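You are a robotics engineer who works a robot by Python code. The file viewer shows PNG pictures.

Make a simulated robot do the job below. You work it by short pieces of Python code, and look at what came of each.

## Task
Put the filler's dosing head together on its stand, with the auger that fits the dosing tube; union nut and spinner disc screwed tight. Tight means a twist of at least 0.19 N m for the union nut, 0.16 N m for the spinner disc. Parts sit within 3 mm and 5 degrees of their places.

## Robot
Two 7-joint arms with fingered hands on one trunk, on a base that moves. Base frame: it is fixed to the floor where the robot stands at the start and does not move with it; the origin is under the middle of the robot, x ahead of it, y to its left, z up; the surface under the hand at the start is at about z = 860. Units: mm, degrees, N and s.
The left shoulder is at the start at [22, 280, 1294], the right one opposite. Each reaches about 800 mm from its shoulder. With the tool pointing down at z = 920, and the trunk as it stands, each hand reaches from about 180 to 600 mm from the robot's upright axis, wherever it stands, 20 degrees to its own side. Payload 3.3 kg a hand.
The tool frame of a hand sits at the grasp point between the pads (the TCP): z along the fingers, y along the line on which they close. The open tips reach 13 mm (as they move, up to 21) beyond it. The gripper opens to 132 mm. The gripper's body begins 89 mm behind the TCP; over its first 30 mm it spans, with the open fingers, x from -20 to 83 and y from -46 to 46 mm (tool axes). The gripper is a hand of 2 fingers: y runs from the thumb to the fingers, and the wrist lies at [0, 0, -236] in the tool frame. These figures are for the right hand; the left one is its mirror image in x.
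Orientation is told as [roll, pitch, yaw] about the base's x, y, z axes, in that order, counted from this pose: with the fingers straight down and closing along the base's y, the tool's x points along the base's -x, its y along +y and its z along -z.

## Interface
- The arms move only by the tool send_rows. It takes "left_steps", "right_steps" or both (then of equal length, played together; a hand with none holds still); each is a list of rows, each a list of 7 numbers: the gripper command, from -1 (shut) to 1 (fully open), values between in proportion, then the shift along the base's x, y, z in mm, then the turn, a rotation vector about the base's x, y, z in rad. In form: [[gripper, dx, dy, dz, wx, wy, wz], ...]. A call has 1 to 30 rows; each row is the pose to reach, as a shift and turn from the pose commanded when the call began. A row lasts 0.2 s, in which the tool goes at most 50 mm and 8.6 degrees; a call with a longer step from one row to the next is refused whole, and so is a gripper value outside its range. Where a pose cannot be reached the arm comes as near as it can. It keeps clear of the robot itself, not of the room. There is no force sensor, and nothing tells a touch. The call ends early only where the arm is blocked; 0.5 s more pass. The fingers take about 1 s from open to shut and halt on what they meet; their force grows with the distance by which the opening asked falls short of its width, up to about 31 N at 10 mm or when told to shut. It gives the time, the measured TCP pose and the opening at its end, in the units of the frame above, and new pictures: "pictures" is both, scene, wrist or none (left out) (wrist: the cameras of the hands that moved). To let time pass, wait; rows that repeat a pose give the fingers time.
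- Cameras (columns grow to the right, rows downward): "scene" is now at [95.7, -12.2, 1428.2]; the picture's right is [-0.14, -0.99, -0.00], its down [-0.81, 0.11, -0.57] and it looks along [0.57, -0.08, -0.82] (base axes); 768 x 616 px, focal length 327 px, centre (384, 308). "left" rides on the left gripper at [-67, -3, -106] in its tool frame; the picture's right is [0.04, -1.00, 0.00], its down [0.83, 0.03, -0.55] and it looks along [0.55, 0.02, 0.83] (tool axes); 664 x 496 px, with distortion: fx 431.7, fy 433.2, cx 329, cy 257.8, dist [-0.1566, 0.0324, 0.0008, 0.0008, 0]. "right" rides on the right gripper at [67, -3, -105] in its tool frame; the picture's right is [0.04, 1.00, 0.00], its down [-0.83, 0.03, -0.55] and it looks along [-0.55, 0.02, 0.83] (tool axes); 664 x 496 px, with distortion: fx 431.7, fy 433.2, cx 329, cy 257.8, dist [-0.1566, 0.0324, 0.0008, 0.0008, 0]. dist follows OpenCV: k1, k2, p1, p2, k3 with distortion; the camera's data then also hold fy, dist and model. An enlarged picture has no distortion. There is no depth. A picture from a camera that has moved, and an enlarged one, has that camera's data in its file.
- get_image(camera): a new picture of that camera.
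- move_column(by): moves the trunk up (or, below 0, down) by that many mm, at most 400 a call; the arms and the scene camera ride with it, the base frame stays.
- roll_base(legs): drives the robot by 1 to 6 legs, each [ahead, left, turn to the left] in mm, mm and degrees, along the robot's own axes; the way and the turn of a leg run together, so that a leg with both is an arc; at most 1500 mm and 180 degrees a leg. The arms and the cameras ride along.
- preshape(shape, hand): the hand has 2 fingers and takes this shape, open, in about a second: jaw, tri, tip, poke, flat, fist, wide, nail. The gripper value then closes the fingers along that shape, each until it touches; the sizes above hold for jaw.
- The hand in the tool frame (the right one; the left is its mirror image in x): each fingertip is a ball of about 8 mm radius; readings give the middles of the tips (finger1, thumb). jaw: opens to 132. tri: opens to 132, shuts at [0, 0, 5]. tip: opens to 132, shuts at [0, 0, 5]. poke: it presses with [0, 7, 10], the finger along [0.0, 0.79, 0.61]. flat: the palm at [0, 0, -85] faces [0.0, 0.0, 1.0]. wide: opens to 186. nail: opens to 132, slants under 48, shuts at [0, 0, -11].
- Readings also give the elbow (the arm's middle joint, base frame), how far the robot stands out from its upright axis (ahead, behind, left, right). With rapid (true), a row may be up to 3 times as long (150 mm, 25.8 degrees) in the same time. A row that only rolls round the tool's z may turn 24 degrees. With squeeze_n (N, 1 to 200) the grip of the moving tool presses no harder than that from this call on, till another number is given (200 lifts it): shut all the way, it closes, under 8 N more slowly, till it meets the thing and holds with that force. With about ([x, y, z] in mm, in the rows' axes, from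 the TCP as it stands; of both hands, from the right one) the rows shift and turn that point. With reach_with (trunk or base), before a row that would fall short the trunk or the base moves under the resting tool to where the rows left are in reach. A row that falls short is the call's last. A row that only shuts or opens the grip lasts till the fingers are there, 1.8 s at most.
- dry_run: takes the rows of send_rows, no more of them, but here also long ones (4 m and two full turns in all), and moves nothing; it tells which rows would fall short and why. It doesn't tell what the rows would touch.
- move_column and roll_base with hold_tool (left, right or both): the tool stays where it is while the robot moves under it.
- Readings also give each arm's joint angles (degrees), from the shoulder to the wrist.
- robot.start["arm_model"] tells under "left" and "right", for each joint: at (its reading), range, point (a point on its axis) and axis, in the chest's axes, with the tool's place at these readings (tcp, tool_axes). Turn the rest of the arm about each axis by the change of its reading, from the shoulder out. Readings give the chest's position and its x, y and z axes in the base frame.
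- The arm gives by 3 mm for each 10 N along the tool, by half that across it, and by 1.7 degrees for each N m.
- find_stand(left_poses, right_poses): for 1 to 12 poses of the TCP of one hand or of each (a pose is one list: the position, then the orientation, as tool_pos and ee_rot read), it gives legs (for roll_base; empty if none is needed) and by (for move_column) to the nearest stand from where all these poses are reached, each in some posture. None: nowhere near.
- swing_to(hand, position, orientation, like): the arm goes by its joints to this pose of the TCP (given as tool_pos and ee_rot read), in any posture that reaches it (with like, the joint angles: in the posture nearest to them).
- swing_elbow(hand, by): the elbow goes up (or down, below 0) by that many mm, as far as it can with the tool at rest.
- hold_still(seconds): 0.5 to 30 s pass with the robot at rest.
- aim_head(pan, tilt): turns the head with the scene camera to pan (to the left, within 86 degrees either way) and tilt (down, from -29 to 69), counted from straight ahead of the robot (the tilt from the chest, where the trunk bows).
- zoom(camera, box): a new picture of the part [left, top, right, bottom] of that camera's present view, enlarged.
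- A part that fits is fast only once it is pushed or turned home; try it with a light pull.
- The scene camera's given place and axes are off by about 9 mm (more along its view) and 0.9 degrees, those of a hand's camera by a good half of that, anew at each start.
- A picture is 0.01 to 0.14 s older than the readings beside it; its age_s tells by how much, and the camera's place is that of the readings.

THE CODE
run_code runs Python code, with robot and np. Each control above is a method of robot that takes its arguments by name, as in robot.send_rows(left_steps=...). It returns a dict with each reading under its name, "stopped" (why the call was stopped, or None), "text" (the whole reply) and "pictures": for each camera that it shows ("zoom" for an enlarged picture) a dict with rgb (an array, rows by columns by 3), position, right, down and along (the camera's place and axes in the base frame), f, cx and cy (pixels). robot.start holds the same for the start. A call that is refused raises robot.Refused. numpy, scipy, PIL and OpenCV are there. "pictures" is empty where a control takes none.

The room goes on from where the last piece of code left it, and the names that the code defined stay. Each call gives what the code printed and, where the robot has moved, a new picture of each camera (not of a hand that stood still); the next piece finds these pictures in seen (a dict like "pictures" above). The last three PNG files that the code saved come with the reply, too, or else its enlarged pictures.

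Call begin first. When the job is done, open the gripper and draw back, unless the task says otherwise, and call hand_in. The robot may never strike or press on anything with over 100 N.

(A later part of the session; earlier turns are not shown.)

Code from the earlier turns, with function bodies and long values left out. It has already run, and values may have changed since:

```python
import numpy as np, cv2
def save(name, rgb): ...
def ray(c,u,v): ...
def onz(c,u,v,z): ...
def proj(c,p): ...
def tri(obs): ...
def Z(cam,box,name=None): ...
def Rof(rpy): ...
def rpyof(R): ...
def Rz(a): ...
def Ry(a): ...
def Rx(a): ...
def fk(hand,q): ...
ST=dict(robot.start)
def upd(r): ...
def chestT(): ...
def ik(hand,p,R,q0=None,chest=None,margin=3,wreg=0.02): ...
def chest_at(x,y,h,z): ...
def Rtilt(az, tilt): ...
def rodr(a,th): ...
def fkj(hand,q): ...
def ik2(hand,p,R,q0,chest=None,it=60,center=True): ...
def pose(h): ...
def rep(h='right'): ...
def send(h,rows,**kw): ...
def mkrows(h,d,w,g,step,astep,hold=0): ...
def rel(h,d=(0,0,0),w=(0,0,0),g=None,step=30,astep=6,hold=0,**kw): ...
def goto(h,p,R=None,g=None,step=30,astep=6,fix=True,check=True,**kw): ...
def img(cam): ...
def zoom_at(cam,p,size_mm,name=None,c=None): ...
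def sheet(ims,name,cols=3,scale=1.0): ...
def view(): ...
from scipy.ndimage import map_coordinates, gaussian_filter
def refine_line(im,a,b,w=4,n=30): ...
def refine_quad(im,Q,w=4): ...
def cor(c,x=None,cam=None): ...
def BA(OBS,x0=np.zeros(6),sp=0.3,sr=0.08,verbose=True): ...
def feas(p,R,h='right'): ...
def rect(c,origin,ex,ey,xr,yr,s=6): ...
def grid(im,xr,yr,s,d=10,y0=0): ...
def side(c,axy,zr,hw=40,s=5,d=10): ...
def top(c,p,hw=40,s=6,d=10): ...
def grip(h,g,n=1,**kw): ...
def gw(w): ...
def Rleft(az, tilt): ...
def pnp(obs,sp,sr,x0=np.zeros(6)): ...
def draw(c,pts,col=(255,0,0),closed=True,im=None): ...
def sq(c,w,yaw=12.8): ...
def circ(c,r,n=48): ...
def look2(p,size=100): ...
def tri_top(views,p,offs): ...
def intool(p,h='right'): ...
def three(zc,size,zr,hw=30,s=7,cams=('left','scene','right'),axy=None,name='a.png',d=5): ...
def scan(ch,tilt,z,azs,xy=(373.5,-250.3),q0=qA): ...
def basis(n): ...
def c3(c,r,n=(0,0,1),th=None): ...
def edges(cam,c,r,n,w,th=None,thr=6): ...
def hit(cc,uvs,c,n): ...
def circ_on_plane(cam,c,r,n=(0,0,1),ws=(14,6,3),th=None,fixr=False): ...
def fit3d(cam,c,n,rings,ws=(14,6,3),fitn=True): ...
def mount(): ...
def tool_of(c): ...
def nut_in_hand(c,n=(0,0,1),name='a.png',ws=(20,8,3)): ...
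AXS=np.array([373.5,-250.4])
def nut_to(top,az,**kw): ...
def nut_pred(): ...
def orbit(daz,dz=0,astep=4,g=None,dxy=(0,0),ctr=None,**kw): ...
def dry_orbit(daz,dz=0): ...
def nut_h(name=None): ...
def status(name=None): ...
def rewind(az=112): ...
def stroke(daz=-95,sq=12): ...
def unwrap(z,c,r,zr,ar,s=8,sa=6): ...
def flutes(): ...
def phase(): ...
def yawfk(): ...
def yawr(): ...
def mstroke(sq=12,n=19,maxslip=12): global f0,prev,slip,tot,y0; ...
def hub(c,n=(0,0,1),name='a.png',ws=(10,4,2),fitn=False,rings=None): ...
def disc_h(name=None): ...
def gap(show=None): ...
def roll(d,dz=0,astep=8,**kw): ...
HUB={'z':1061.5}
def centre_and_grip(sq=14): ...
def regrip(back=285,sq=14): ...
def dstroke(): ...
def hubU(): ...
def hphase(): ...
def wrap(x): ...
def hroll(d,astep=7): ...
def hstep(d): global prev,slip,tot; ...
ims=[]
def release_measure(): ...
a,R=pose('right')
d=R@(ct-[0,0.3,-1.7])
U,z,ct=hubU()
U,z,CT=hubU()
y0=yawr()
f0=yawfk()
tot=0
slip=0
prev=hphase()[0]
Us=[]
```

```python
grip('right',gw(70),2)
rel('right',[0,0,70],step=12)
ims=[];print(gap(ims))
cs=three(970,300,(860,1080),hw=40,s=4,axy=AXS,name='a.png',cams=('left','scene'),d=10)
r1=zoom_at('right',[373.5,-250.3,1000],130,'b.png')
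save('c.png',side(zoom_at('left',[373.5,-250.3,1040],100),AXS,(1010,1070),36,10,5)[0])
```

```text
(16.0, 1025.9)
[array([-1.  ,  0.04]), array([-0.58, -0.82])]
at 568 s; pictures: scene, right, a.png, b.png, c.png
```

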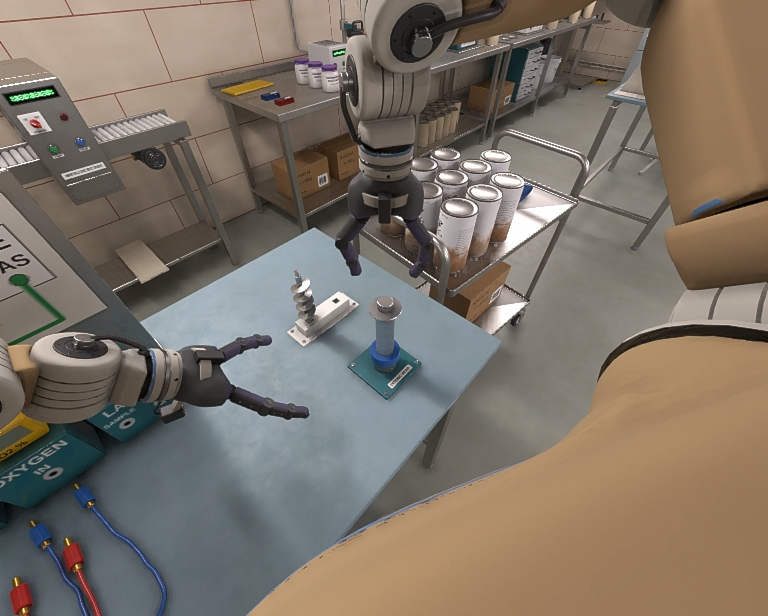

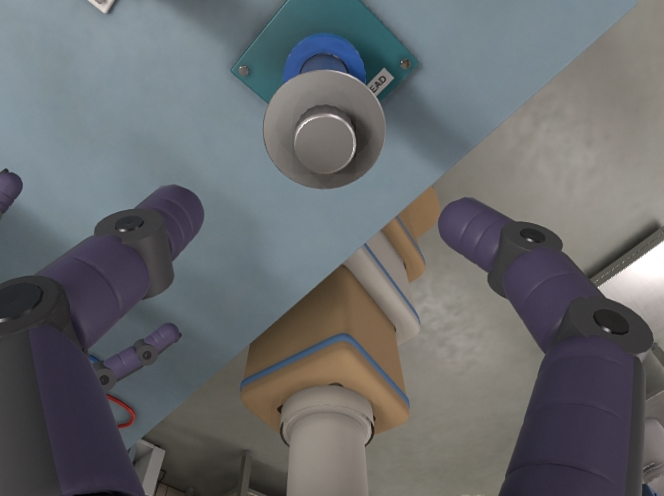

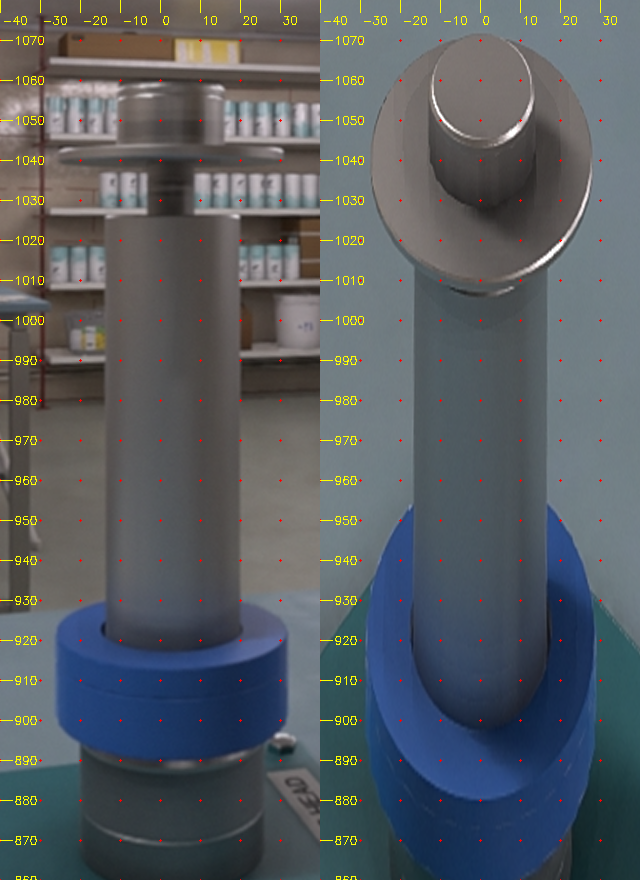

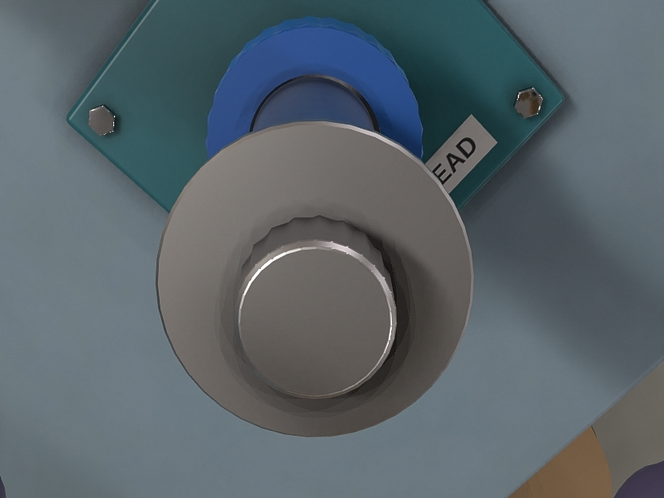

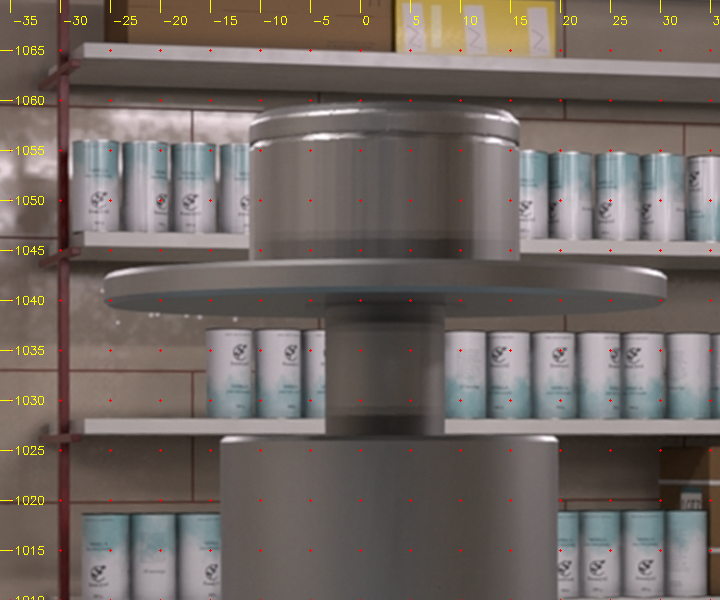

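```python
goto('left',[340,60,1150],Rleft(-88,15),fix=False)
goto('left',[260,250,1190],Rof([0,0,30]),fix=False)
rel('right',[0,0,50],step=15)
goto('right',[300,-330,1200],Rof([0,0,20]),fix=False);grip('right',1,2)
upd(robot.hold_still(seconds=2))
upd(robot.aim_head(pan=-7.8,tilt=54.8));rep();rep('left')
z=Z('scene',[290,180,540,410],'a.png')
```

```text
right t 585.9 pos [299.0, -329.6, 1200.3] rot [0.0, 0.4, 19.8] w 131.9 q [155.1, 44.1, -127.3, 120.8, -80.4, 43.1, 45.1] tips [[-0.2, 74.2, 4.7], [0.5, -75.4, 4.8]]
left t 585.9 pos [260.4, 250.4, 1191.3] rot [0.1, 0.0, 30.2] w 132.1 q [150.6, 39.4, -111.9, 133.9, -71.1, 45.1, -56.4] tips [[0.0, 74.1, 4.6], [0.3, -75.1, 4.6]]
at 586 s; pictures: scene, right, left, a.png
```

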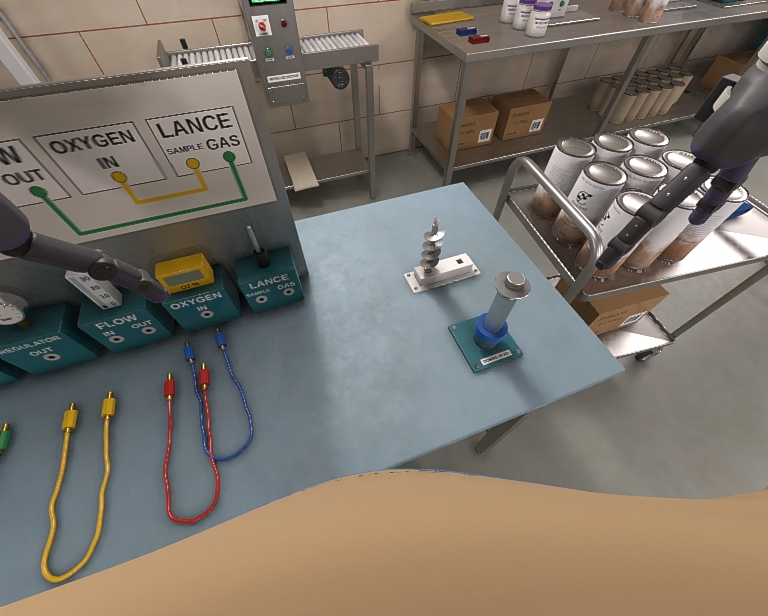

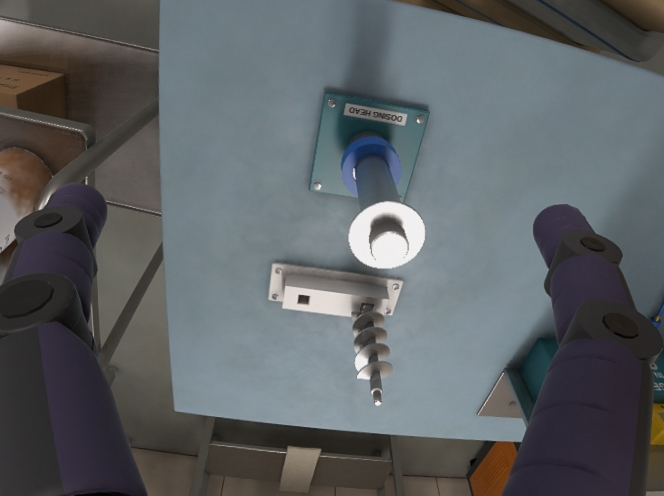

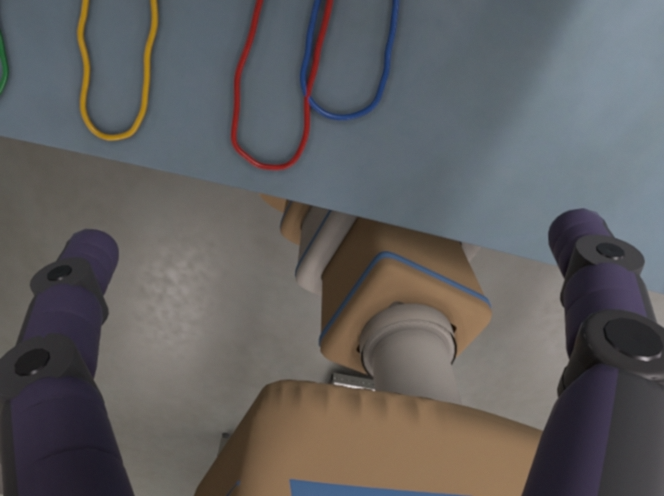

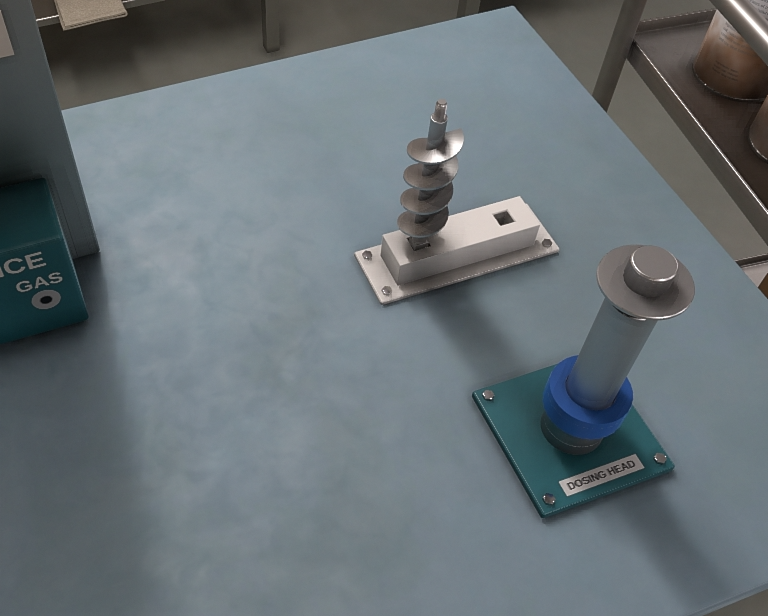

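Request:
hand_in()

```text
Handed in.
```

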